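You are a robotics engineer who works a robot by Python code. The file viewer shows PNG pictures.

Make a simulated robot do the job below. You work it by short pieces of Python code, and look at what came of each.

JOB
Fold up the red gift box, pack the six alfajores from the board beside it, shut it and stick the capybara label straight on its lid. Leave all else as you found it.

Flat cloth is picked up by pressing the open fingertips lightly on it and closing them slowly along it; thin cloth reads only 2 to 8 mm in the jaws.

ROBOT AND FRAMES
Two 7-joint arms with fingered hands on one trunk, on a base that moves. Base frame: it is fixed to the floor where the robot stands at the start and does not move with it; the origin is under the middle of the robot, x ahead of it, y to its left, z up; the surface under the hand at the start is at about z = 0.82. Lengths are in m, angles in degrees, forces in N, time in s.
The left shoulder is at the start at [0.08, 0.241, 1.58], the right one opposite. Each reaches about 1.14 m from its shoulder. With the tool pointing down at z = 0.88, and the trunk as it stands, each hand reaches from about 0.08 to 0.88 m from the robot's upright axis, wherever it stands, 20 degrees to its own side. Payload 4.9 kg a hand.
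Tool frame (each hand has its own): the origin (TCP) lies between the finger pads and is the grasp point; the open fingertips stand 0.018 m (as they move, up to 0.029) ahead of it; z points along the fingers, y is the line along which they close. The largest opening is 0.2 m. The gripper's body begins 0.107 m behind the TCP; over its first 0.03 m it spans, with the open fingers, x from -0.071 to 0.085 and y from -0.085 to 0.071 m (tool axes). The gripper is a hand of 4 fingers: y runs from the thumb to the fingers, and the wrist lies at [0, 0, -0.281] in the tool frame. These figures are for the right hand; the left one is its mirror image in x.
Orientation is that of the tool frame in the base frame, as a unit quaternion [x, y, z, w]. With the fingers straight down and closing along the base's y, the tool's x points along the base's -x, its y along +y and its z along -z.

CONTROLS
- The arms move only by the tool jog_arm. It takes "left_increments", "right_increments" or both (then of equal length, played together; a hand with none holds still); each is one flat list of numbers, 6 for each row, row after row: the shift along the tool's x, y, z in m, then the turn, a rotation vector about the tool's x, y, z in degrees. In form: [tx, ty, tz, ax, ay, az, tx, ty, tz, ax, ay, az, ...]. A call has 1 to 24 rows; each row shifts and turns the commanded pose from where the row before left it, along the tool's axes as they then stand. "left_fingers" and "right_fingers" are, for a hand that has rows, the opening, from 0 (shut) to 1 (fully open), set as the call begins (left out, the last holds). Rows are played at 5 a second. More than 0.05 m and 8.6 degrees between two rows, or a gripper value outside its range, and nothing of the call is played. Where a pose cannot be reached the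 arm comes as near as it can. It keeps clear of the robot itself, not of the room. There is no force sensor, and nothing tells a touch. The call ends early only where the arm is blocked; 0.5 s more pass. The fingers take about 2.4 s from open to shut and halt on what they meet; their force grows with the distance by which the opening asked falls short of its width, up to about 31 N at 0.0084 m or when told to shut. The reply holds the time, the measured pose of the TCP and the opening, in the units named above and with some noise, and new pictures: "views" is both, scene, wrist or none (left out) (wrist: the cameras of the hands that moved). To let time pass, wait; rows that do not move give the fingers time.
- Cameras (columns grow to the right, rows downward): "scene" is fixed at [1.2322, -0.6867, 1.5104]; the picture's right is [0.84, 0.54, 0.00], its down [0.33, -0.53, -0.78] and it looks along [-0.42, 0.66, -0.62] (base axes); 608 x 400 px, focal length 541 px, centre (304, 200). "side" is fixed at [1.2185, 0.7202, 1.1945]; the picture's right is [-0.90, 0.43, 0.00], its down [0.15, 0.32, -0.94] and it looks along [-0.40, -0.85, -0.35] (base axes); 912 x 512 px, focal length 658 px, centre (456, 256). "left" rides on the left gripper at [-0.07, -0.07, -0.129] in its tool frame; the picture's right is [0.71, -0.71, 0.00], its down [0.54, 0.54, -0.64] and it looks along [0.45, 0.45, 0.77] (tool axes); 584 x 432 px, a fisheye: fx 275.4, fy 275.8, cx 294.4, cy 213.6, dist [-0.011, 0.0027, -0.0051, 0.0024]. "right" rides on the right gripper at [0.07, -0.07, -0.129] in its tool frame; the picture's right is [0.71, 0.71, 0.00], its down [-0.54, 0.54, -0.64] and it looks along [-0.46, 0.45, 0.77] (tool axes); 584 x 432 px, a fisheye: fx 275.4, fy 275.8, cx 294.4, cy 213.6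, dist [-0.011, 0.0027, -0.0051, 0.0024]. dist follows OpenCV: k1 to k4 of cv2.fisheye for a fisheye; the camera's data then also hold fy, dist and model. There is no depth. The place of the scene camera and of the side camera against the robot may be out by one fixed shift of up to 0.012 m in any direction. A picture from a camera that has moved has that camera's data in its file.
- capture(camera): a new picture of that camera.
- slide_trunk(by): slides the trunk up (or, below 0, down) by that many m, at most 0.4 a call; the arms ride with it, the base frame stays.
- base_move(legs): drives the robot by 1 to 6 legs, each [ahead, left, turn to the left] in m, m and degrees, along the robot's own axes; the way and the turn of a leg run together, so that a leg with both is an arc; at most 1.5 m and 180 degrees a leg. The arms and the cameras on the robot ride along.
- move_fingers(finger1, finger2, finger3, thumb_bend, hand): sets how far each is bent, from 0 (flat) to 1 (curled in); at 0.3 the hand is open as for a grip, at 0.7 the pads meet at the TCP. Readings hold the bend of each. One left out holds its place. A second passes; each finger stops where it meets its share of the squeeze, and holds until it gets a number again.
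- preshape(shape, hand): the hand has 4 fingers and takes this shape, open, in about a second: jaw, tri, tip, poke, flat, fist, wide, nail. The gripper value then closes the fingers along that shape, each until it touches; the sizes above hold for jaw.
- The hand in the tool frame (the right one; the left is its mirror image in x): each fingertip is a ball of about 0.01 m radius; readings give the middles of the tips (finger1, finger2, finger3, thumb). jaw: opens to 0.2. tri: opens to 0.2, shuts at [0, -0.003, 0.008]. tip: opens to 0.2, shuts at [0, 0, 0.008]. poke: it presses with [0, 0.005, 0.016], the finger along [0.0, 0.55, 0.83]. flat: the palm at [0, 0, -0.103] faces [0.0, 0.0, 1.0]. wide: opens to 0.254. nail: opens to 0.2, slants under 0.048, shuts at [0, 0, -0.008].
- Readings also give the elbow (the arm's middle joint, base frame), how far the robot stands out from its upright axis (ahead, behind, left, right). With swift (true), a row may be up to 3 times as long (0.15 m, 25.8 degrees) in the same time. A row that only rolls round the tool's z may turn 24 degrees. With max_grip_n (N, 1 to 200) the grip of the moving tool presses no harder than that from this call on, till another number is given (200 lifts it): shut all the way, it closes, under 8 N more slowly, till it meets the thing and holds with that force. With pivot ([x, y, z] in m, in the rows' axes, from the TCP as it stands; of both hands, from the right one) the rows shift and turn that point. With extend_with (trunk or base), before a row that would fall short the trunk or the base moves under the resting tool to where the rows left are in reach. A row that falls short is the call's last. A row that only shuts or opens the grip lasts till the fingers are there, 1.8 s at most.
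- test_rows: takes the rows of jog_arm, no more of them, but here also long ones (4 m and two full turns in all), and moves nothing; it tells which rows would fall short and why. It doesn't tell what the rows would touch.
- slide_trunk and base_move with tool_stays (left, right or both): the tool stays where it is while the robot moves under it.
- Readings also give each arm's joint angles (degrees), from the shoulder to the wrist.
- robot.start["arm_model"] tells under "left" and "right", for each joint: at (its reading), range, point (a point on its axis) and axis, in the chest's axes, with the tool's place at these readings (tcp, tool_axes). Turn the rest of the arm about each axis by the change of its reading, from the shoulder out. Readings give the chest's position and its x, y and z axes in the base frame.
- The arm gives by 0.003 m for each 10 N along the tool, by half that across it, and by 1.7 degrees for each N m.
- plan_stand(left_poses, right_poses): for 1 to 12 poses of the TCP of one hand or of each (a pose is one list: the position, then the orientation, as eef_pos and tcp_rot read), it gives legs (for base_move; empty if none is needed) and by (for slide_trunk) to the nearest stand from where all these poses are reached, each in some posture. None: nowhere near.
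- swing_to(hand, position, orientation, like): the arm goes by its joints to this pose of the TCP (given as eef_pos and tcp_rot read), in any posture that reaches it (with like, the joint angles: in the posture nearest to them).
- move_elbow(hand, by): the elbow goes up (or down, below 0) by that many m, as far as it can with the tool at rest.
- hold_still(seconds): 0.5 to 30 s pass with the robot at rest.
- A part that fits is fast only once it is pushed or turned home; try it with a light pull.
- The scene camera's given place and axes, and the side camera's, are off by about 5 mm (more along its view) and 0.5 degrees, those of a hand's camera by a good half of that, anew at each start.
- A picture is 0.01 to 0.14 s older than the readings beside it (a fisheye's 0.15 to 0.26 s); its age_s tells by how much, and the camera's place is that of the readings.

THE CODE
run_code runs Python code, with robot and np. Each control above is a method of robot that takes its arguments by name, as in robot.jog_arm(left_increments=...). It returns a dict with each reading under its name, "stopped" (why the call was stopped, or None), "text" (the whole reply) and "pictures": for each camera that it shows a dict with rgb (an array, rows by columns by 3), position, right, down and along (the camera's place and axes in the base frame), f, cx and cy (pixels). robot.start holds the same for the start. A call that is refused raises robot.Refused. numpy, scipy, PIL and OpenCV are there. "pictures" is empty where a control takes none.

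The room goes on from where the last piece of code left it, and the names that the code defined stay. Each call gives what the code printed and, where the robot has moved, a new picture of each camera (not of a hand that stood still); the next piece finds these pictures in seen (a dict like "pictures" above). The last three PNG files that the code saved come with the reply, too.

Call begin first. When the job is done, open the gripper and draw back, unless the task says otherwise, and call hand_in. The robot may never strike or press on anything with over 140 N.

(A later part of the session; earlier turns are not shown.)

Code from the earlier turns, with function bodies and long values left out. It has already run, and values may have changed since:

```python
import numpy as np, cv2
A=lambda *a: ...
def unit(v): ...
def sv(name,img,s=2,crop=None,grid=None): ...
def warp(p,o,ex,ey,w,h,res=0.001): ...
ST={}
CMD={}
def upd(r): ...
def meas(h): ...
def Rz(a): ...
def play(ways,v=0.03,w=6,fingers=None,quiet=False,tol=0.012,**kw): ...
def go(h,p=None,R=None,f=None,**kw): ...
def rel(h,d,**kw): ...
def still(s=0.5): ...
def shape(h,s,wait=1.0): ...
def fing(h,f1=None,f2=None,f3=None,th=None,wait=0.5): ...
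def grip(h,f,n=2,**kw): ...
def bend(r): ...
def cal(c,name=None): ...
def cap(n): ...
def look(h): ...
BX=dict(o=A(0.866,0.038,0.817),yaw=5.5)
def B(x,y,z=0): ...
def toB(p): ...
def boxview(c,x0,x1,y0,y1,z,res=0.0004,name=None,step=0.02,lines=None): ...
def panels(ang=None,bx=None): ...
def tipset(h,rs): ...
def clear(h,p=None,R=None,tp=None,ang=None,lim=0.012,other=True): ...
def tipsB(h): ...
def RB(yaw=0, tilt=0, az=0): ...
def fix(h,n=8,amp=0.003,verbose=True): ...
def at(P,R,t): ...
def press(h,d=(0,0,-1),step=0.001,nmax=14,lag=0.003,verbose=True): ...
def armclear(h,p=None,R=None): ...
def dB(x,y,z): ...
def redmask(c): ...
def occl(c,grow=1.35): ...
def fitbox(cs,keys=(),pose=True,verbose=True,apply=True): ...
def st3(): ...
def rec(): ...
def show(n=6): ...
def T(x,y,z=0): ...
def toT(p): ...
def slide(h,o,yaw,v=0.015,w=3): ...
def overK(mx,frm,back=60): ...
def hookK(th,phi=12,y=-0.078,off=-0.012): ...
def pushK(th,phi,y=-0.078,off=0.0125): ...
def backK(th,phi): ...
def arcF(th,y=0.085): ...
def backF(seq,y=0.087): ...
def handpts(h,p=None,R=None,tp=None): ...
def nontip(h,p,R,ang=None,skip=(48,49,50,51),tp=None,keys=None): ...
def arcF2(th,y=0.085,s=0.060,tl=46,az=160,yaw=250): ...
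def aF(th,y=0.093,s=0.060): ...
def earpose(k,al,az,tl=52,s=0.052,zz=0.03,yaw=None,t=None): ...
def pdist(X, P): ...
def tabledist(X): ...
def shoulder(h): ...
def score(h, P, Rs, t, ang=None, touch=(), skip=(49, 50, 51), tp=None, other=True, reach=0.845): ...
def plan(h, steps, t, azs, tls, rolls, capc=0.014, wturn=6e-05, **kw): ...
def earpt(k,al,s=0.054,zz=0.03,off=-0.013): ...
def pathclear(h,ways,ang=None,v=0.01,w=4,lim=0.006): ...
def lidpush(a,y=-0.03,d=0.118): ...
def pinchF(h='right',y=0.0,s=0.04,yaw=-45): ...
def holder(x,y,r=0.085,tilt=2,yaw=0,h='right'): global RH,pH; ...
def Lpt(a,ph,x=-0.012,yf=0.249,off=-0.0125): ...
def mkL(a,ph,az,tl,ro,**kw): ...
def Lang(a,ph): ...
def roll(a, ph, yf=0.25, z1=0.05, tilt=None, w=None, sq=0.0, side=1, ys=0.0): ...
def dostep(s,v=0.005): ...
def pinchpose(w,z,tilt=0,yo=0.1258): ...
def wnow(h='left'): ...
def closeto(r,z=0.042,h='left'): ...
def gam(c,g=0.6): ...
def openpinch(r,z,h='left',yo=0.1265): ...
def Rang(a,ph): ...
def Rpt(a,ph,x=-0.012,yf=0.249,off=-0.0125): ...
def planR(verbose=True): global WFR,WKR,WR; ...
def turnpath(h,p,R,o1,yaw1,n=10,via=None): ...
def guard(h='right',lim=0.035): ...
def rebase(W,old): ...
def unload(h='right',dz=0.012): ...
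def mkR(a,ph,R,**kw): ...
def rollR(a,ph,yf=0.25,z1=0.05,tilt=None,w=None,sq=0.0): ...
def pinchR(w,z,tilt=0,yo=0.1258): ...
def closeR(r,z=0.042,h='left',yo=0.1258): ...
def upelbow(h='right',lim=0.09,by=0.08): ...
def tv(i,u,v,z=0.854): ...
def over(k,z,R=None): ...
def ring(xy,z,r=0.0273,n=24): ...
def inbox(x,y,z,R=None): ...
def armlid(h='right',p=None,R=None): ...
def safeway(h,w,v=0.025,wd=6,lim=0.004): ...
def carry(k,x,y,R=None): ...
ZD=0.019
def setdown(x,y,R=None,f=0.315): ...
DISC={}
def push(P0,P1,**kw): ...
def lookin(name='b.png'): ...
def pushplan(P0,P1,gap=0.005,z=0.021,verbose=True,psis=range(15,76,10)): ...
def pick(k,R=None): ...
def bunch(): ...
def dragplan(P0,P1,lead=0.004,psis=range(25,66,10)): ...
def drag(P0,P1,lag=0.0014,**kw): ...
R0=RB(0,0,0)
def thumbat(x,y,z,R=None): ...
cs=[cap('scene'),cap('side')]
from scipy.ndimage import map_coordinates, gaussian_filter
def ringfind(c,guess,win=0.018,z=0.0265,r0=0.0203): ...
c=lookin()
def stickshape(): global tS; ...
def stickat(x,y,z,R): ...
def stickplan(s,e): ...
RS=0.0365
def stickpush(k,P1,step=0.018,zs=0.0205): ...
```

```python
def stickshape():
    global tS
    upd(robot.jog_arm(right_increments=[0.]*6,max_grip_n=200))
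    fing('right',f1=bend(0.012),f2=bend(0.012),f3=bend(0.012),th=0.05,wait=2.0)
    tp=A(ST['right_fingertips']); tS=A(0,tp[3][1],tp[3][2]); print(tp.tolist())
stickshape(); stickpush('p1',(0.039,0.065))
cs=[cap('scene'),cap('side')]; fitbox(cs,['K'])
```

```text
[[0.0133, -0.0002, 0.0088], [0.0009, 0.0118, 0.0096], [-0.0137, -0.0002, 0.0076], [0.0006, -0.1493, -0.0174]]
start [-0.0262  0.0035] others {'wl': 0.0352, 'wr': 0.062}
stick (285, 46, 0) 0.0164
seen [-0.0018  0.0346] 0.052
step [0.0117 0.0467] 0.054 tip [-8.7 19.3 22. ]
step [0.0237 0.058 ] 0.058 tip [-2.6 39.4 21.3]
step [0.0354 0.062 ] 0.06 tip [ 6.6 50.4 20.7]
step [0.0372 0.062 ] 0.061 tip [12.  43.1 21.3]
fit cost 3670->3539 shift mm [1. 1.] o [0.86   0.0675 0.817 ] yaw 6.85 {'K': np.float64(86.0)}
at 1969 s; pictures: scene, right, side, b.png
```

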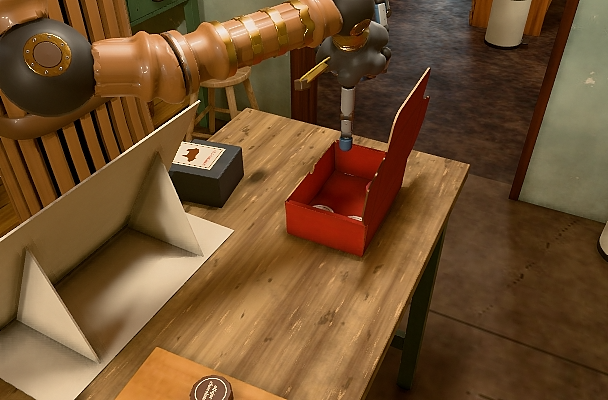

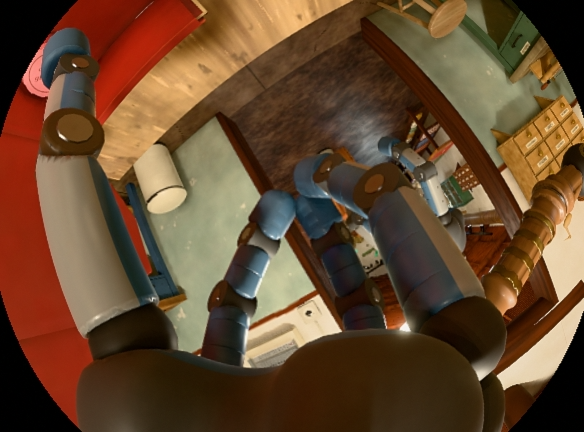

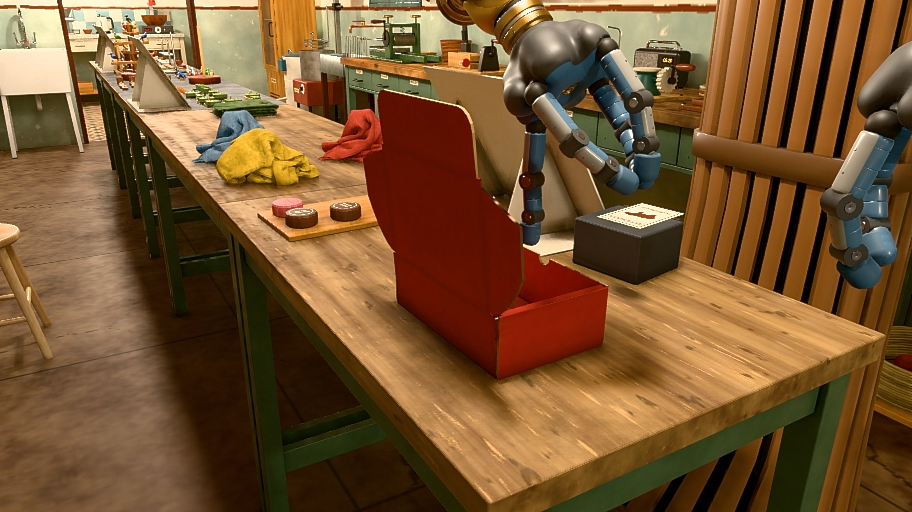

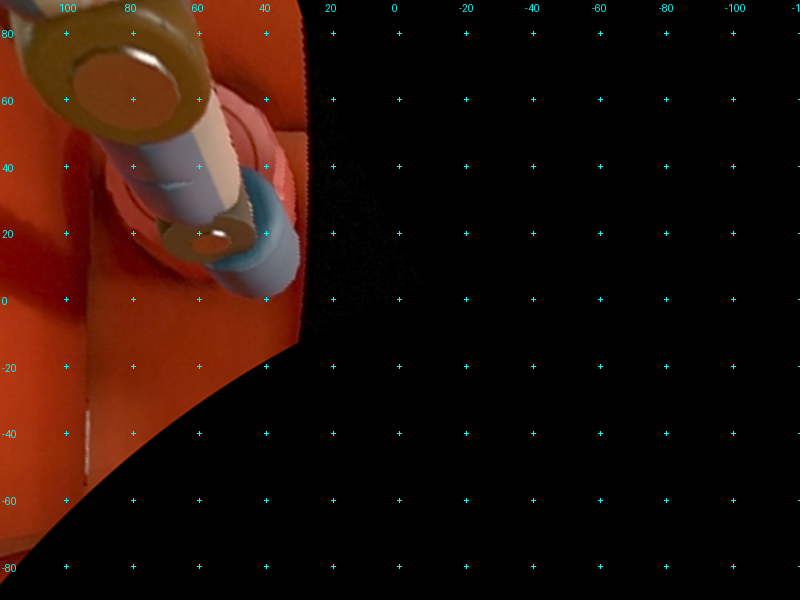

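```python
def unstick():
    safeway('right',[inbox(-0.05,0.05,0.19,RB(10,25,270))],v=0.02,wd=5)
    shape('right','jaw',wait=0); grip('right',0.3,n=3); still(1.5)
    safeway('right',[inbox(-0.03,0.04,0.15)],v=0.02,wd=5)
def survey():
    c=cal(look('right'))
    for k in DISC: print(k,DISC[k],ringfind(c,DISC[k],win=0.012))
    boxview(gam(c,0.7),-0.09,0.09,-0.12,0.12,0.0265,res=0.0003,name='b.png'); return c
unstick(); safeway('right',[inbox(-0.02,0.07,0.15)]); c=survey()
pick('p2'); carry('p2',-0.006,0.0); print(BX)
```

```text
wl [-0.0315 -0.068 ] (array([-0.0303, -0.0572]), 0.021932432428002357, 0.0197)
wr [ 0.037 -0.072] (array([ 0.0334, -0.06  ]), 0.010609815828502178, 0.0203)
p1 [0.0372 0.062 ] (array([0.045 , 0.0584]), 0.10523206740617752, 0.0203)
p2 gap 0.0496 0.0498 [[0.0348, 0.0005, 0.0083], [0.0, 0.0385, 0.0081], [-0.0365, 0.0001, 0.0084], [0.0002, -0.032, 0.0089]]
[0.391, 0.222, 0.126, 0.052]
{'o': array([0.86  , 0.0675, 0.817 ]), 'yaw': np.float64(6.85)}
at 2010 s; pictures: scene, right, side, b.png, c.png
```

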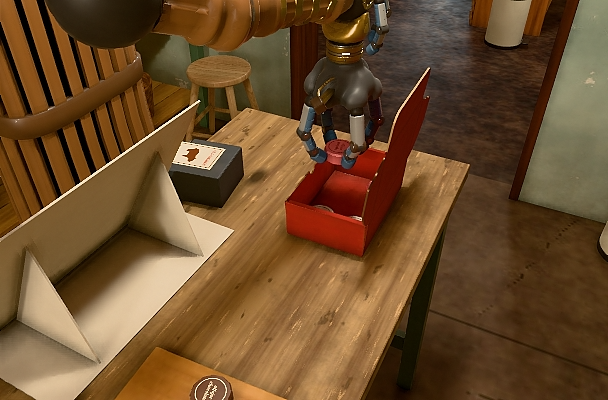

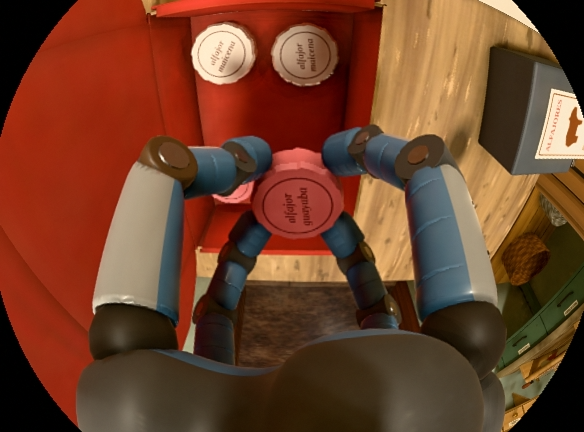

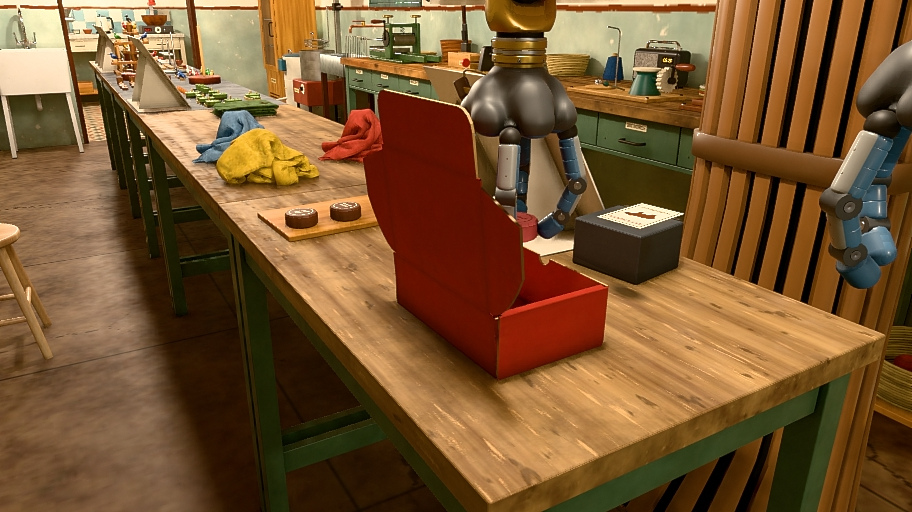

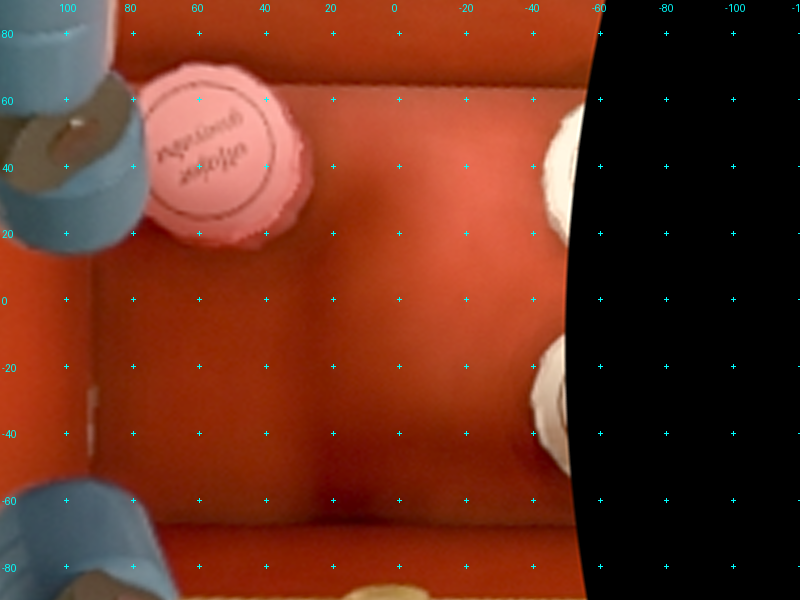

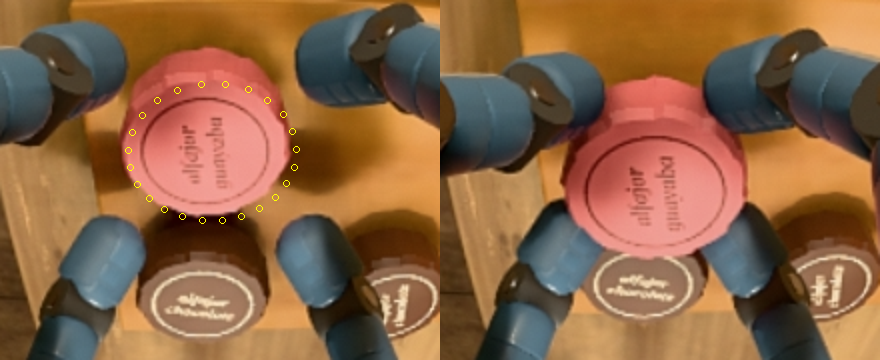

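```python
DISC['p1']=A(0.044,0.061); RG=RB(45,0,0)
go('right',CMD['right'][0],RG,quiet=True); fix('right',n=6,amp=0.002); setdown(-0.005,0.002)
cs=[cap('scene'),cap('side')]; fitbox(cs,['K']); c=cal(look('right')); m,q,_=ringfind(c,(-0.005,0.002)); print(m,q)
DISC['p2']=m+A(0,0.002) if q>0.04 else A(-0.005,0.002)
safeway('right',[inbox(-0.035,0.06,0.16,RB(0,20,270))],v=0.015,wd=5)
stickshape(); stickpush('p2',(-0.028,0.064))
unstick(); safeway('right',[inbox(-0.02,0.035,0.17)]); cs=[cap('scene'),cap('side')]; fitbox(cs,['K']); c=survey()
```

```text
fix right [-0.8  1.  -0.8] [-0.25 -0.06  0.04] sd [0.8 0.8 0.4] [0.14 0.11 0.14]
down err [0.7 1.  3.6] [[-28.2, -21.1, 21.9], [-30.2, 29.1, 22.4], [21.2, 26.8, 22.9], [18.8, -20.5, 22.7]]
gap 0.0626
fit cost 6390->3265 shift mm [ 6.  10.5] o [0.866 0.078 0.817] yaw 6.55 {'K': np.float64(86.0)}
[-0.0092 -0.0058] 0.09664487838745117
[[0.0127, 0.0005, 0.0078], [0.0, 0.0133, 0.009], [-0.013, -0.0001, 0.0088], [0.0008, -0.1497, -0.0158]]
start [ 0.0019 -0.0438] others {'wl': 0.0047, 'wr': 0.0085, 'p1': 0.0764}
stick (270, 40, 0) 0.0182
seen [-0.0138 -0.    ] 0.12
step [-0.0164  0.0141] 0.12 tip [ -3.9 -21.1  20.8]
step [-0.0199  0.0323] 0.119 tip [-13.4  -3.6  19.9]
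step [-0.0231  0.0503] 0.118 tip [-15.8  14.9  19.7]
step [-0.0292  0.0646] 0.115 tip [-14.1  29.8  20.4]
fit cost 3453->3431 shift mm [0.  0.5] o [0.866  0.0785 0.817 ] yaw 6.55 {'K': np.float64(86.0)}
wl [-0.0315 -0.068 ] (array([-0.0315, -0.0782]), 0.07749999314546585, 0.0197)
wr [ 0.037 -0.072] (array([ 0.037 , -0.0744]), 0.0939100906252861, 0.0197)
p1 [0.044 0.061] (array([0.0368, 0.049 ]), 0.02724246121942997, 0.0209)
p2 [-0.0292  0.0646] (array([-0.028,  0.064]), 0.11999999731779099, 0.0203)
at 2070 s; pictures: scene, right, side, b.png
```

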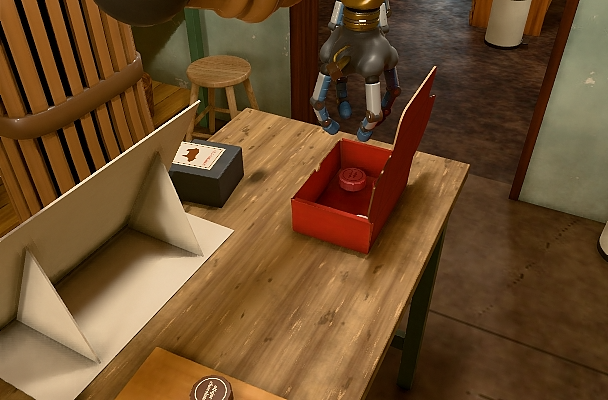

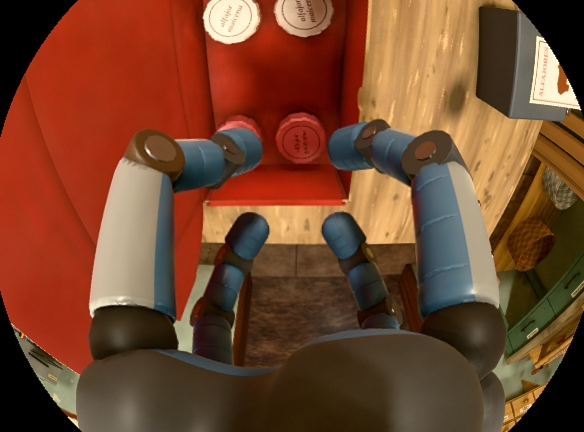

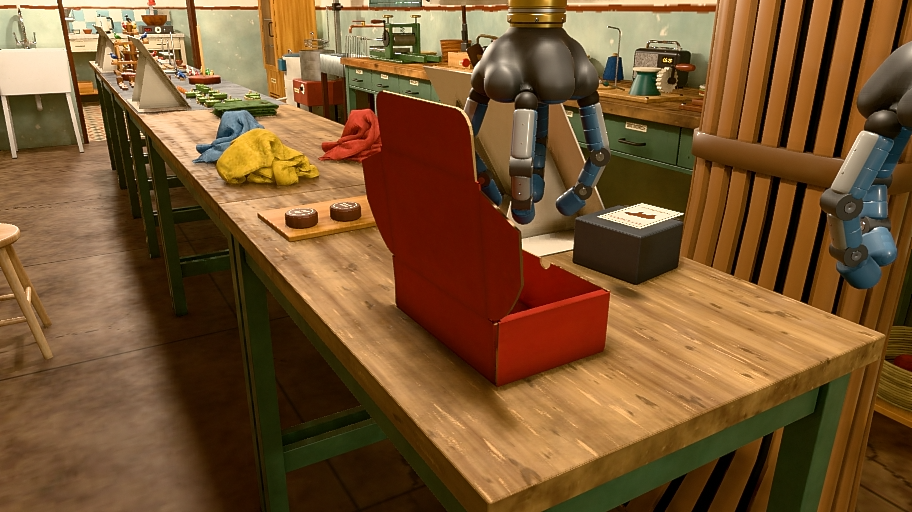

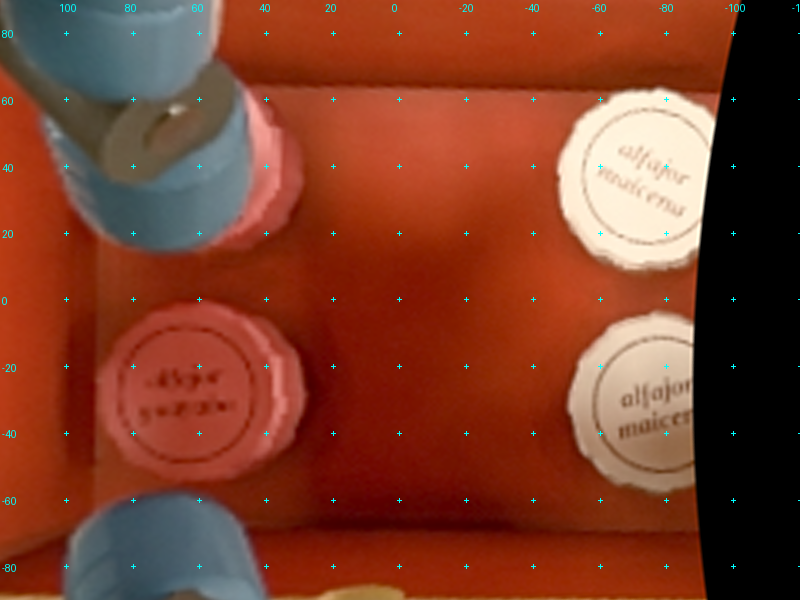

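```python
def clearlook(name='b.png'):
    safeway('right',[inbox(-0.045,0.03,0.19)],v=0.02); grip('right',0.85,n=3,max_grip_n=200); still(1.0)
    c=cal(look('right'))
    out={}
    for k in DISC: m,q,_=ringfind(c,DISC[k],win=0.012); out[k]=m; print(k,DISC[k],m,round(q,3))
    a=boxview(gam(c,0.7),-0.09,0.09,-0.12,0.12,0.0265,res=0.0003)
    safeway('right',[inbox(-0.045,-0.03,0.19)],v=0.02); c2=cal(look('right'))
    for k in DISC: m,q,_=ringfind(c2,DISC[k],win=0.012); print(k,m,round(q,3))
    b=boxview(gam(c2,0.7),-0.09,0.09,-0.12,0.12,0.0265,res=0.0003)
    sv(name,np.hstack([np.array(a),np.array(b)]),1); print(toB(c['position']),toB(c2['position']))
    grip('right',0.3,n=3); still(1.0); return c,c2
DISC.update(wl=A(-0.0315,-0.078),wr=A(0.037,-0.0744),p1=A(0.04,0.062),p2=A(-0.028,0.064))
c,c2=clearlook()
```

```text
wl [-0.0315 -0.078 ] [-0.0315 -0.0774] 0.092
wr [ 0.037  -0.0744] [ 0.037  -0.0744] 0.119
p1 [0.04  0.062] [0.0442 0.0656] 0.118
p2 [-0.028  0.064] [-0.028   0.0646] 0.119
wl [-0.0297 -0.0792] 0.12
wr [ 0.0388 -0.0762] 0.118
p1 [0.046 0.065] 0.103
p2 [-0.0268  0.064 ] 0.107
[-0.0431 -0.0758  0.3191] [-0.0406 -0.1343  0.3182]
at 2080 s; pictures: scene, right, side, b.png
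```

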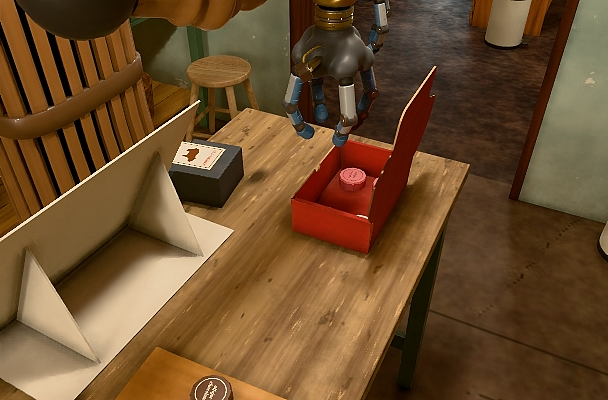

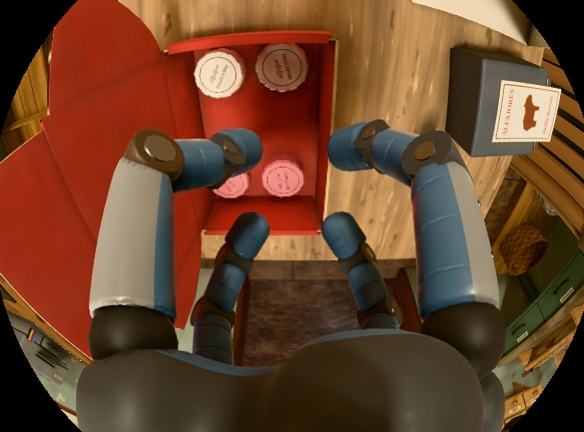

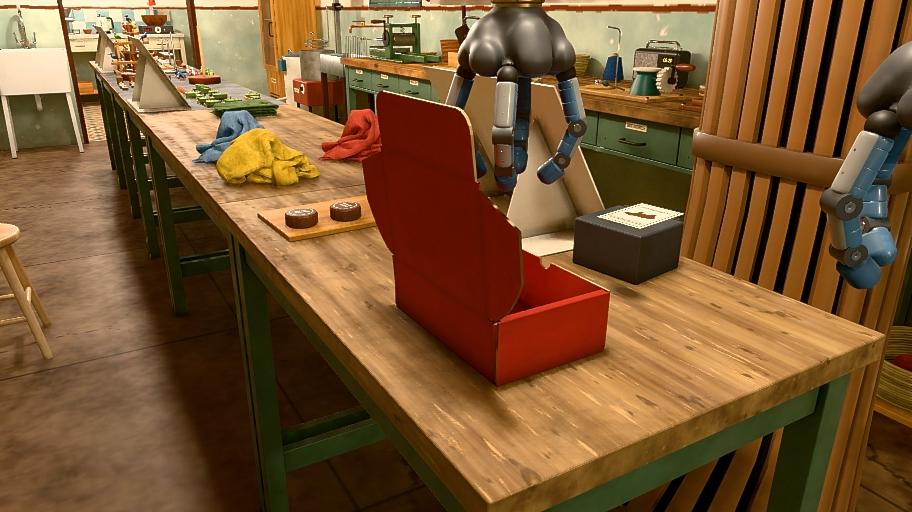

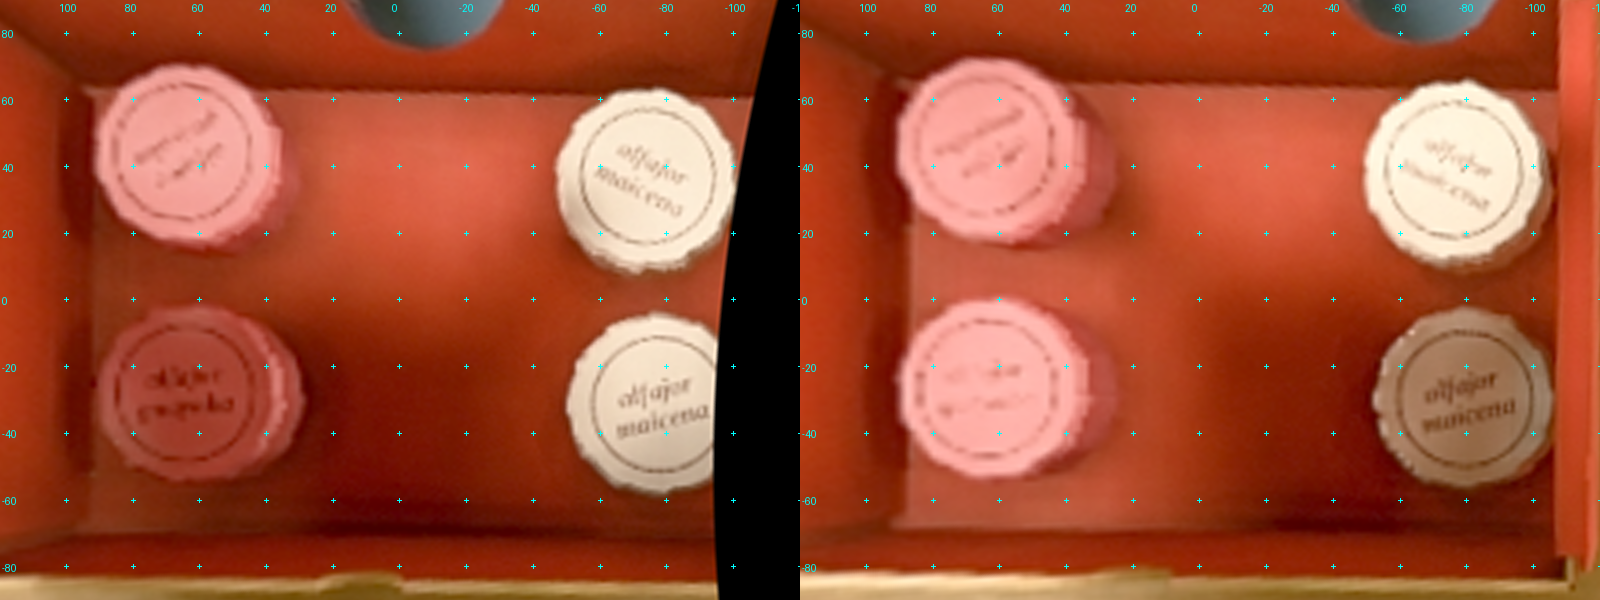

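```python
DISC.update(wl=A(-0.031,-0.078),wr=A(0.038,-0.075),p1=A(0.045,0.065),p2=A(-0.027,0.064))
RG=RB(45,0,0)
def setdown(x,y,R=None,f=0.29,zd=None):
    zd=ZD if zd is None else zd
    tp=A(ST['right_fingertips']); Rr=RG if R is None else R; off=(Rz(BX['yaw']).T@Rr@A(tp[:,0].sum()/2,tp[:,1].sum()/2,0))[:2]; print('disc offset',off)
    x-=off[0]*0.5; y-=off[1]*0.5
    play({'right':[inbox(x,y,0.09,R),inbox(x,y,0.048,R)]},v=0.012,quiet=True); guard()
    go('right',*inbox(x,y,zd+0.002,R),v=0.003,quiet=True); go('right',*inbox(x,y,zd-0.0003,R),v=0.0015,quiet=True); still(0.5)
    print('down err',((meas('right')[0]-CMD['right'][0])*1000).round(1),tipsB('right').round(1).tolist())
    grip('right',f,n=3); still(0.7); print('gap',ST['right_finger_gap'],ST['right_fingertips'])
    go('right',*inbox(x,y,0.045,R),v=0.004,quiet=True)
    play({'right':[inbox(x,y,0.075,R),inbox(-0.02,y,0.115,R)]},v=0.012,quiet=True)
pick('b1'); carry('b1',0.0,-0.006); fix('right',n=6,amp=0.002); setdown(0.001,-0.006)
cs=[cap('scene'),cap('side')]; fitbox(cs,['K']); DISC['b1']=A(0.001,-0.006); c,c2=clearlook()
```

```text
b1 gap 0.0509 0.0509 [[0.0347, -0.0002, 0.0089], [0.0, 0.0356, 0.0082], [-0.0352, 0.0001, 0.0082], [-0.0002, -0.0339, 0.0077]]
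[0.348, 0.222, 0.126, 0.046]
fix right [ 0.1  2.  -2. ] [-0.03 -0.08  0.07] sd [0.5 0.6 0.7] [0.09 0.12 0.13]
disc offset [-0.0006  0.0006]
down err [-0.8  1.6  1.2] [[-23.4, -30.0, 19.9], [-24.1, 21.0, 19.8], [25.9, 19.7, 19.4], [25.4, -29.8, 19.7]]
gap 0.0568 [[0.0387, -0.0004, 0.0083], [-0.0004, 0.0392, 0.008], [-0.0389, 0.0007, 0.008], [0.0001, -0.0372, 0.0082]]
fit cost 3465->3458 shift mm [0. 0.] o [0.866  0.0785 0.817 ] yaw 6.40 {'K': np.float64(86.0)}
wl [-0.031 -0.078] [-0.0322 -0.0786] 0.095
wr [ 0.038 -0.075] [ 0.0368 -0.0732] 0.118
p1 [0.045 0.065] [0.0438 0.0686] 0.113
p2 [-0.027  0.064] [-0.0282  0.067 ] 0.118
b1 [ 0.001 -0.006] [ 0.0004 -0.0066] 0.12
wl [-0.031  -0.0804] 0.12
wr [ 0.0386 -0.075 ] 0.115
p1 [0.0456 0.0686] 0.096
p2 [-0.0276  0.067 ] 0.093
b1 [ 0.0016 -0.0078] 0.12
[-0.0449 -0.0776  0.3199] [-0.0439 -0.1365  0.3206]
at 2138 s; pictures: scene, right, side, c.png, b.png
```

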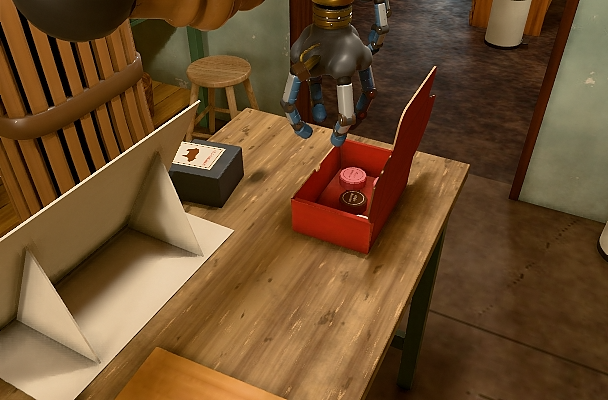

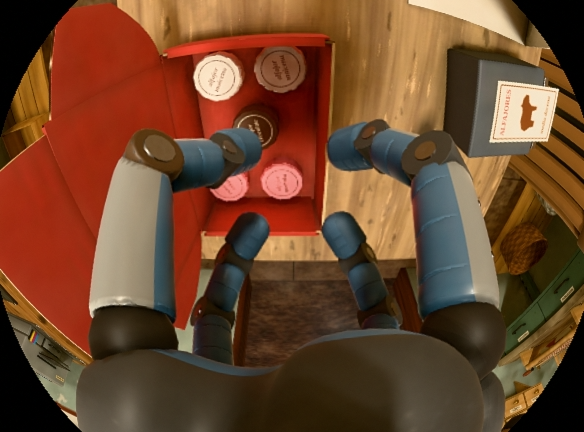

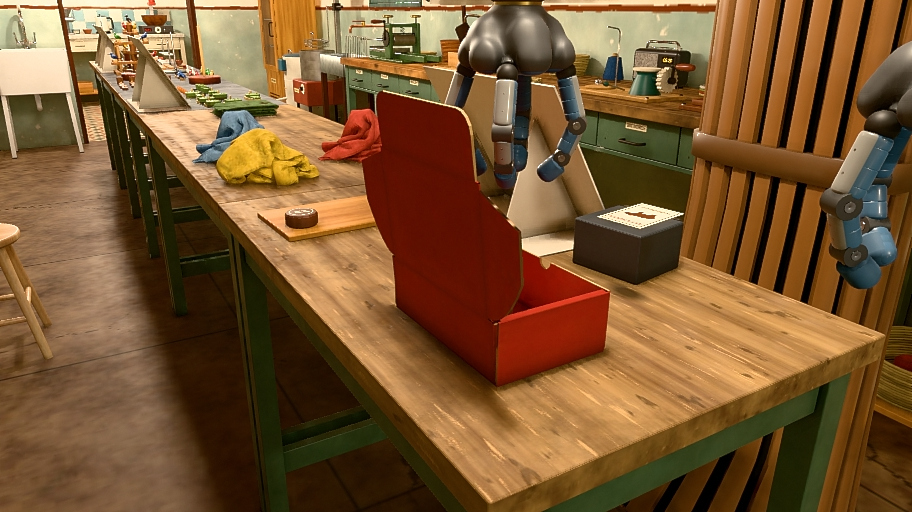

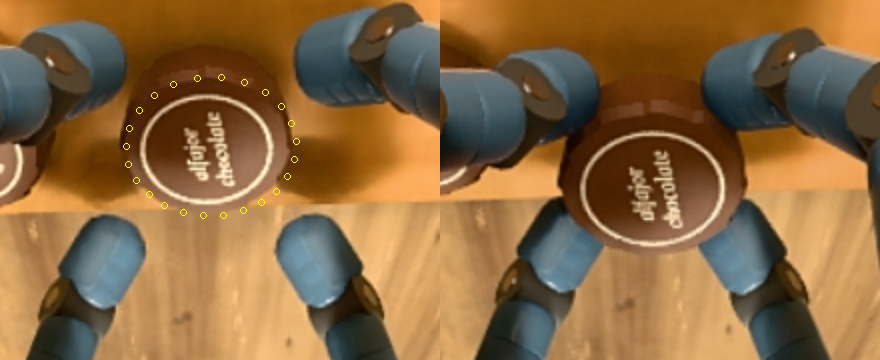

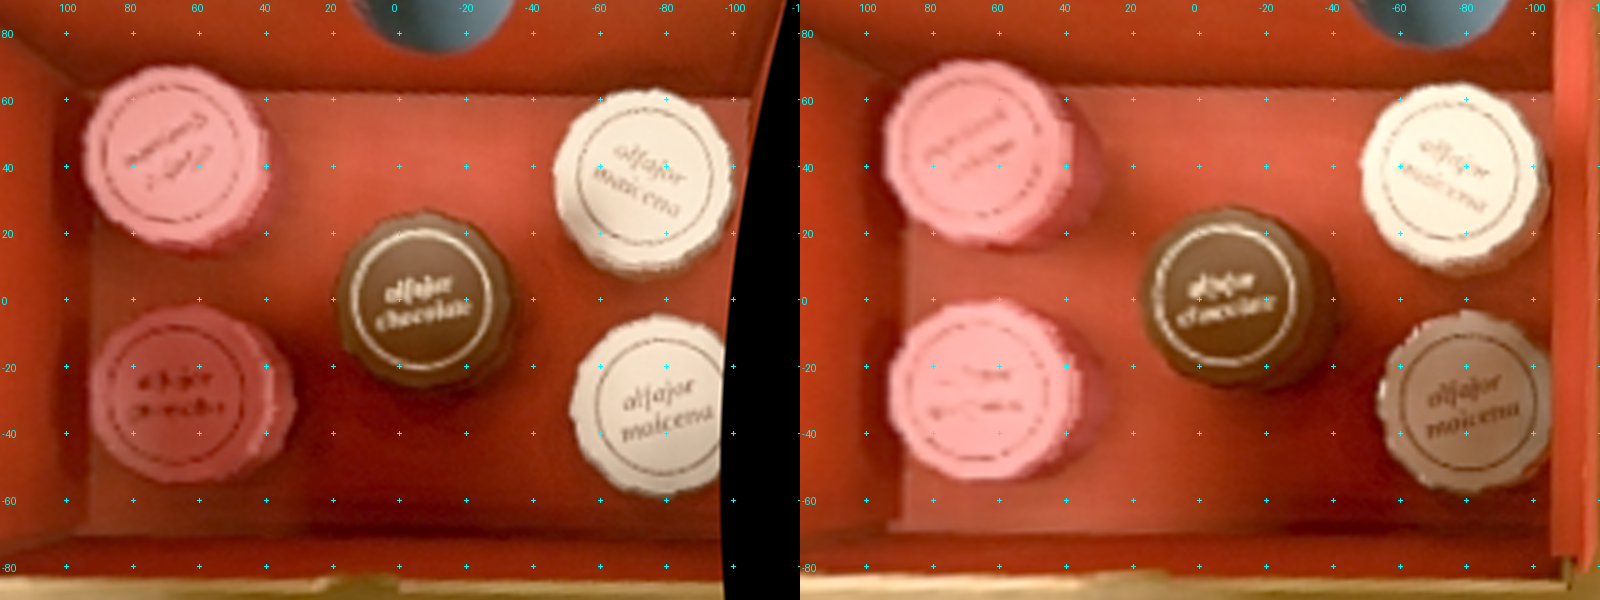

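```python
DISC.update(wl=A(-0.0316,-0.0795),wr=A(0.0377,-0.074),p1=A(0.0447,0.0686),p2=A(-0.028,0.067),b1=A(0.001,-0.006))
safeway('right',[inbox(-0.04,0.05,0.18,RB(0,20,270))],v=0.015,wd=5)
stickshape(); stickpush('b1',(0.043,-0.003),step=0.015)
unstick(); cs=[cap('scene'),cap('side')]; fitbox(cs,['K']); c,c2=clearlook()
RG5=RB(45,5,0)
for x in (-0.012,-0.016,-0.02): print(x,clear('right',*inbox(x,-0.005,0.022,RG5),tp=tipset('right',[0.039]*4),lim=0.012),armlid('right',*inbox(x,-0.005,0.022,RG5)))
```

```text
[[0.0119, -0.0006, 0.0074], [0.0005, 0.013, 0.0097], [-0.0127, -0.0006, 0.0086], [0.0003, -0.1486, -0.0162]]
start [-0.0404 -0.009 ] others {'wl': 0.0346, 'wr': 0.0651, 'p1': 0.0786, 'p2': 0.0405}
stick (270, 46, 0) 0.014
seen [-0.0054 -0.004 ] 0.044
elbow low {'q': [43.0, 31.0, -100.0, 90.0, 64.0, -49.0, -49.0], 'e': 0, 'card': 0.025, 'elbow': [0.62, -0.37, 1.21]}
Traceback (most recent call last):
  File "code186", line 3, in <module>
    stickshape(); stickpush('b1',(0.043,-0.003),step=0.015)
                  ~~~~~~~~~^^^^^^^^^^^^^^^^^^^^^^^^^^^^^^^^
  File "code180", line 24, in stickpush
    go('right',*stickat(*s,zs,R),v=0.006,quiet=True); P=P0.copy(); guard()
                                                                   ~~~~~^^
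  File "code132", line 3, in guard
    if a['card']<lim: print('elbow low',a); raise Halt()
                                            ^^^^^^^^^^^^
Halt
at 2155 s; pictures: scene, right, side
```

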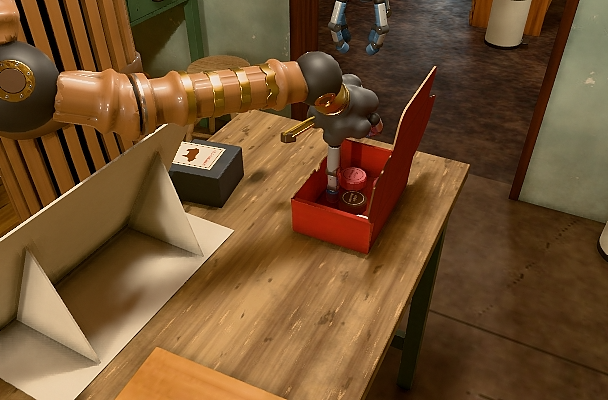

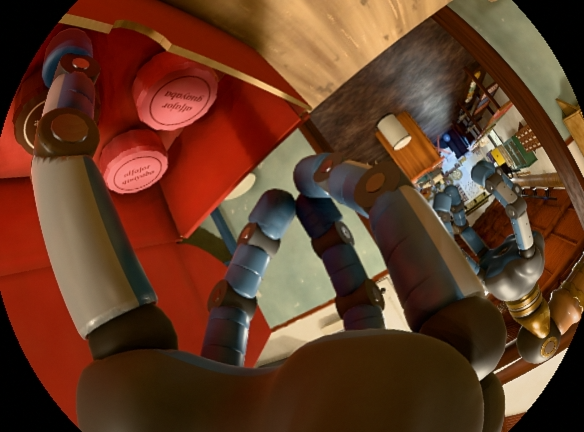

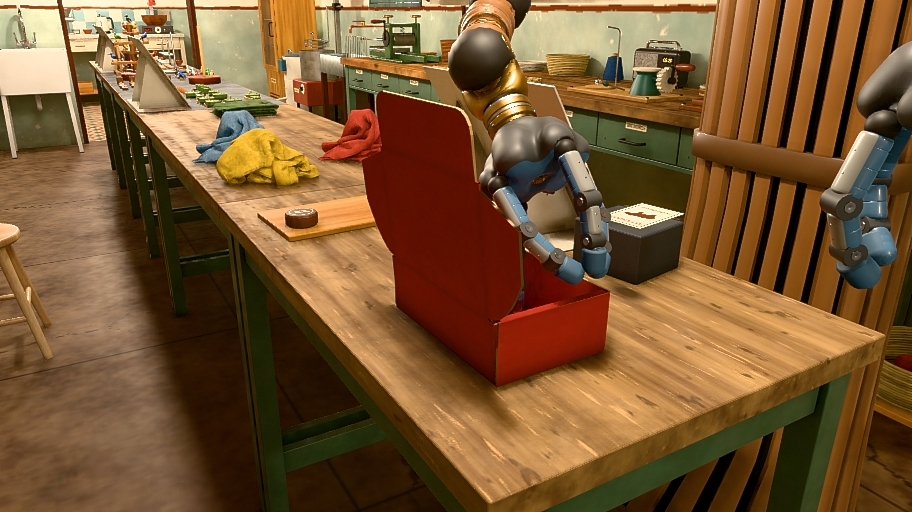

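```python
R=CMD['right'][1]
upelbow(lim=0.1,by=0.14); print(armclear('right'))
P=DISC['b1']; P1=A(0.042,-0.004); d=unit(P1-P)
for st in (0.02,0.041):
    go('right',*stickat(*(P+d*(st-RS)),0.0205,R),v=0.003,quiet=True); guard()
    c=cal(look('right')); print(ringfind(c,P+d*st+A(-0.004,0.002),win=0.012),tipsB('right')[3].round(1))
t=P+d*(0.037-RS)
play({'right':[stickat(*t,0.0225,R),stickat(*t,0.05,R)]},v=0.006,quiet=True)
safeway('right',[stickat(*t,0.10,R),stickat(-0.025,t[1],0.125,R)],v=0.015)
DISC['b1']=P1
unstick(); cs=[cap('scene'),cap('side')]; fitbox(cs,['K']); c,c2=clearlook()
RG5=RB(45,5,0)
for x in (-0.012,-0.016,-0.02): print(x,clear('right',*inbox(x,-0.005,0.022,RG5),tp=tipset('right',[0.039]*4),lim=0.012),armlid('right',*inbox(x,-0.005,0.022,RG5)))
```

```text
elbow 0.025 -> 0.109 None
{'q': [27.0, 60.0, -123.0, 90.0, 79.0, -18.0, -30.0], 'e': 0, 'card': 0.109, 'elbow': [0.77, -0.37, 1.35]}
(array([0.014 , 0.0012]), 0.061436522752046585, 0.0209) [-15.   -4.7  20.6]
(array([0.0356, 0.0016]), 0.06074810028076172, 0.0209) [ 3.6 -4.7 21.7]
fit cost 3510->3183 shift mm [ 1.5 -0.5] o [0.8675 0.078  0.817 ] yaw 6.55 {'K': np.float64(86.0)}
wl [-0.0316 -0.0795] [-0.0328 -0.0783] 0.085
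wr [ 0.0377 -0.074 ] [ 0.0365 -0.0734] 0.12
p1 [0.0447 0.0686] [0.0435 0.0692] 0.114
p2 [-0.028  0.067] [-0.0292  0.0676] 0.12
b1 [ 0.042 -0.004] [ 0.039 -0.004] 0.12
wl [-0.0316 -0.0825] 0.12
wr [ 0.0383 -0.077 ] 0.114
p1 [0.0453 0.0662] 0.096
p2 [-0.0274  0.0652] 0.083
b1 [ 0.0408 -0.007 ] 0.12
[-0.046  -0.0738  0.3204] [-0.0454 -0.1361  0.3195]
-0.012 {'base': (6.6, 38), 'F': (6.5, 18), 'table': (8.1, 38)} 0.034
-0.016 {'base': (6.6, 38), 'F': (2.7, 18), 'table': (8.1, 38)} 0.038
-0.02 {'base': (6.6, 38), 'F': (-1.1, 18), 'table': (8.1, 38)} 0.042
at 2186 s; pictures: scene, right, side, b.png
```

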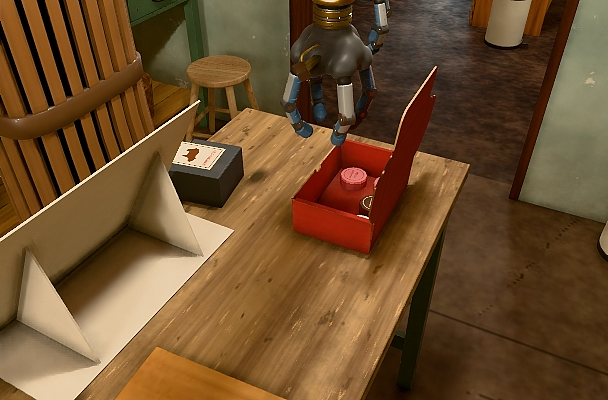

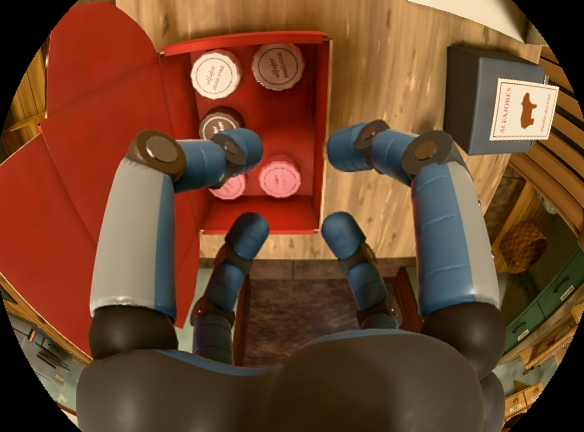

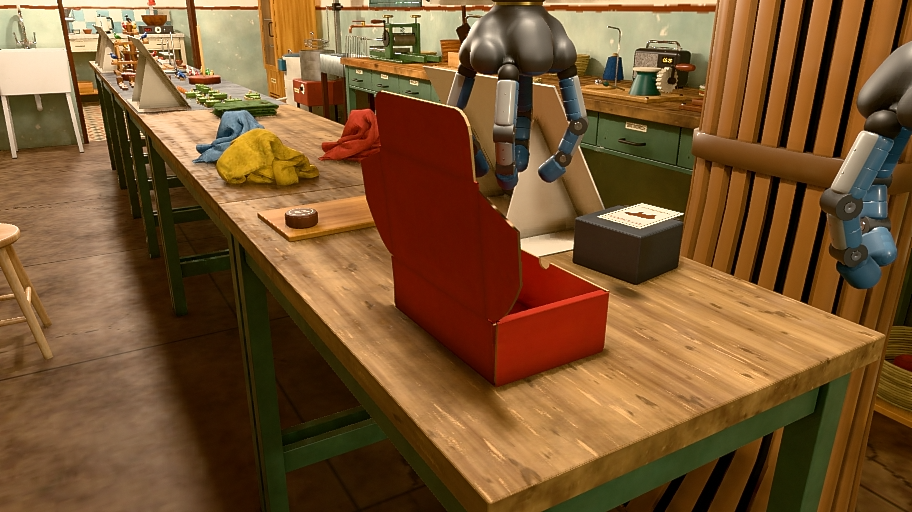

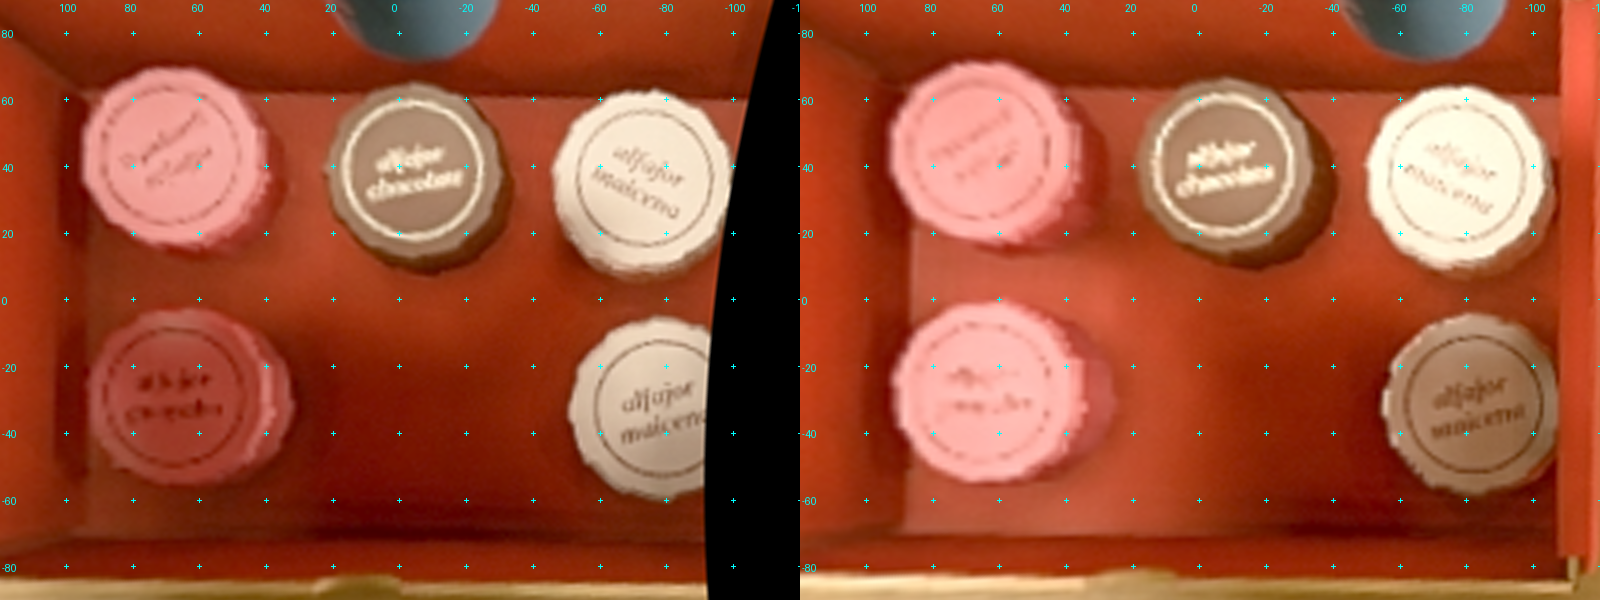

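```python
DISC.update(wl=A(-0.032,-0.080),wr=A(0.0374,-0.075),p1=A(0.0444,0.068),p2=A(-0.028,0.0665),b1=A(0.040,-0.0055))
RG=RB(45,0,0); RG8=RB(45,8,0)
pick('b2'); carry('b2',-0.018,-0.006)
safeway('right',[inbox(-0.025,-0.006,0.12,RG8)],v=0.01,wd=3); fix('right',n=6,amp=0.002)
print(pathclear('right',[inbox(-0.018,-0.006,0.09,RG8),inbox(-0.018,-0.006,0.0225,RG8)],lim=0.01))
setdown(-0.018,-0.006,RG8,zd=ZD+0.0037)
safeway('right',[inbox(-0.03,0,0.14)],v=0.01,wd=3)
cs=[cap('scene'),cap('side')]; fitbox(cs,['K']); DISC['b2']=A(-0.018,-0.006); c,c2=clearlook()
```

```text
b2 gap 0.0475 0.0472 [[0.0361, -0.0005, 0.0072], [0.0001, 0.0379, 0.0078], [-0.0344, -0.0008, 0.0096], [0.0006, -0.0324, 0.0094]]
[0.336, 0.222, 0.126, 0.064]
fix right [ 1.3 -0.7 -1.2] [ 0.01 -0.   -0.  ] sd [0.3 0.7 0.3] [0.14 0.17 0.12]
{'base': (5.5, 10, 11), 'F': (5.4, 10, 11), 'table': (7.0, 10, 11)}
disc offset [-0.0016  0.001 ]
down err [-1.4  0.3  0.2] [[-43.9, -32.2, 26.4], [-44.2, 19.9, 25.9], [6.0, 18.2, 19.4], [4.1, -29.4, 19.6]]
gap 0.0573 [[0.039, -0.0003, 0.0076], [0.0, 0.0393, 0.0084], [-0.039, -0.0006, 0.0083], [0.0003, -0.0392, 0.0091]]
fit cost 3678->3673 shift mm [0. 1.] o [0.8675 0.079  0.817 ] yaw 6.55 {'K': np.float64(86.0)}
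wl [-0.032 -0.08 ] [-0.0326 -0.0806] 0.087
wr [ 0.0374 -0.075 ] [ 0.0362 -0.0756] 0.12
p1 [0.0444 0.068 ] [0.0432 0.0668] 0.115
p2 [-0.028   0.0665] [-0.0292  0.0653] 0.12
b1 [ 0.04   -0.0055] [ 0.0388 -0.0067] 0.12
b2 [-0.018 -0.006] [-0.0222 -0.0084] 0.12
wl [-0.0314 -0.0806] 0.12
wr [ 0.0374 -0.0756] 0.117
p1 [0.045  0.0674] 0.097
p2 [-0.028   0.0665] 0.091
b1 [ 0.0406 -0.0055] 0.12
b2 [-0.021  -0.0084] 0.12
[-0.0463 -0.0758  0.3209] [-0.0463 -0.1349  0.3185]
at 2246 s; pictures: scene, side, c.png, b.png
```

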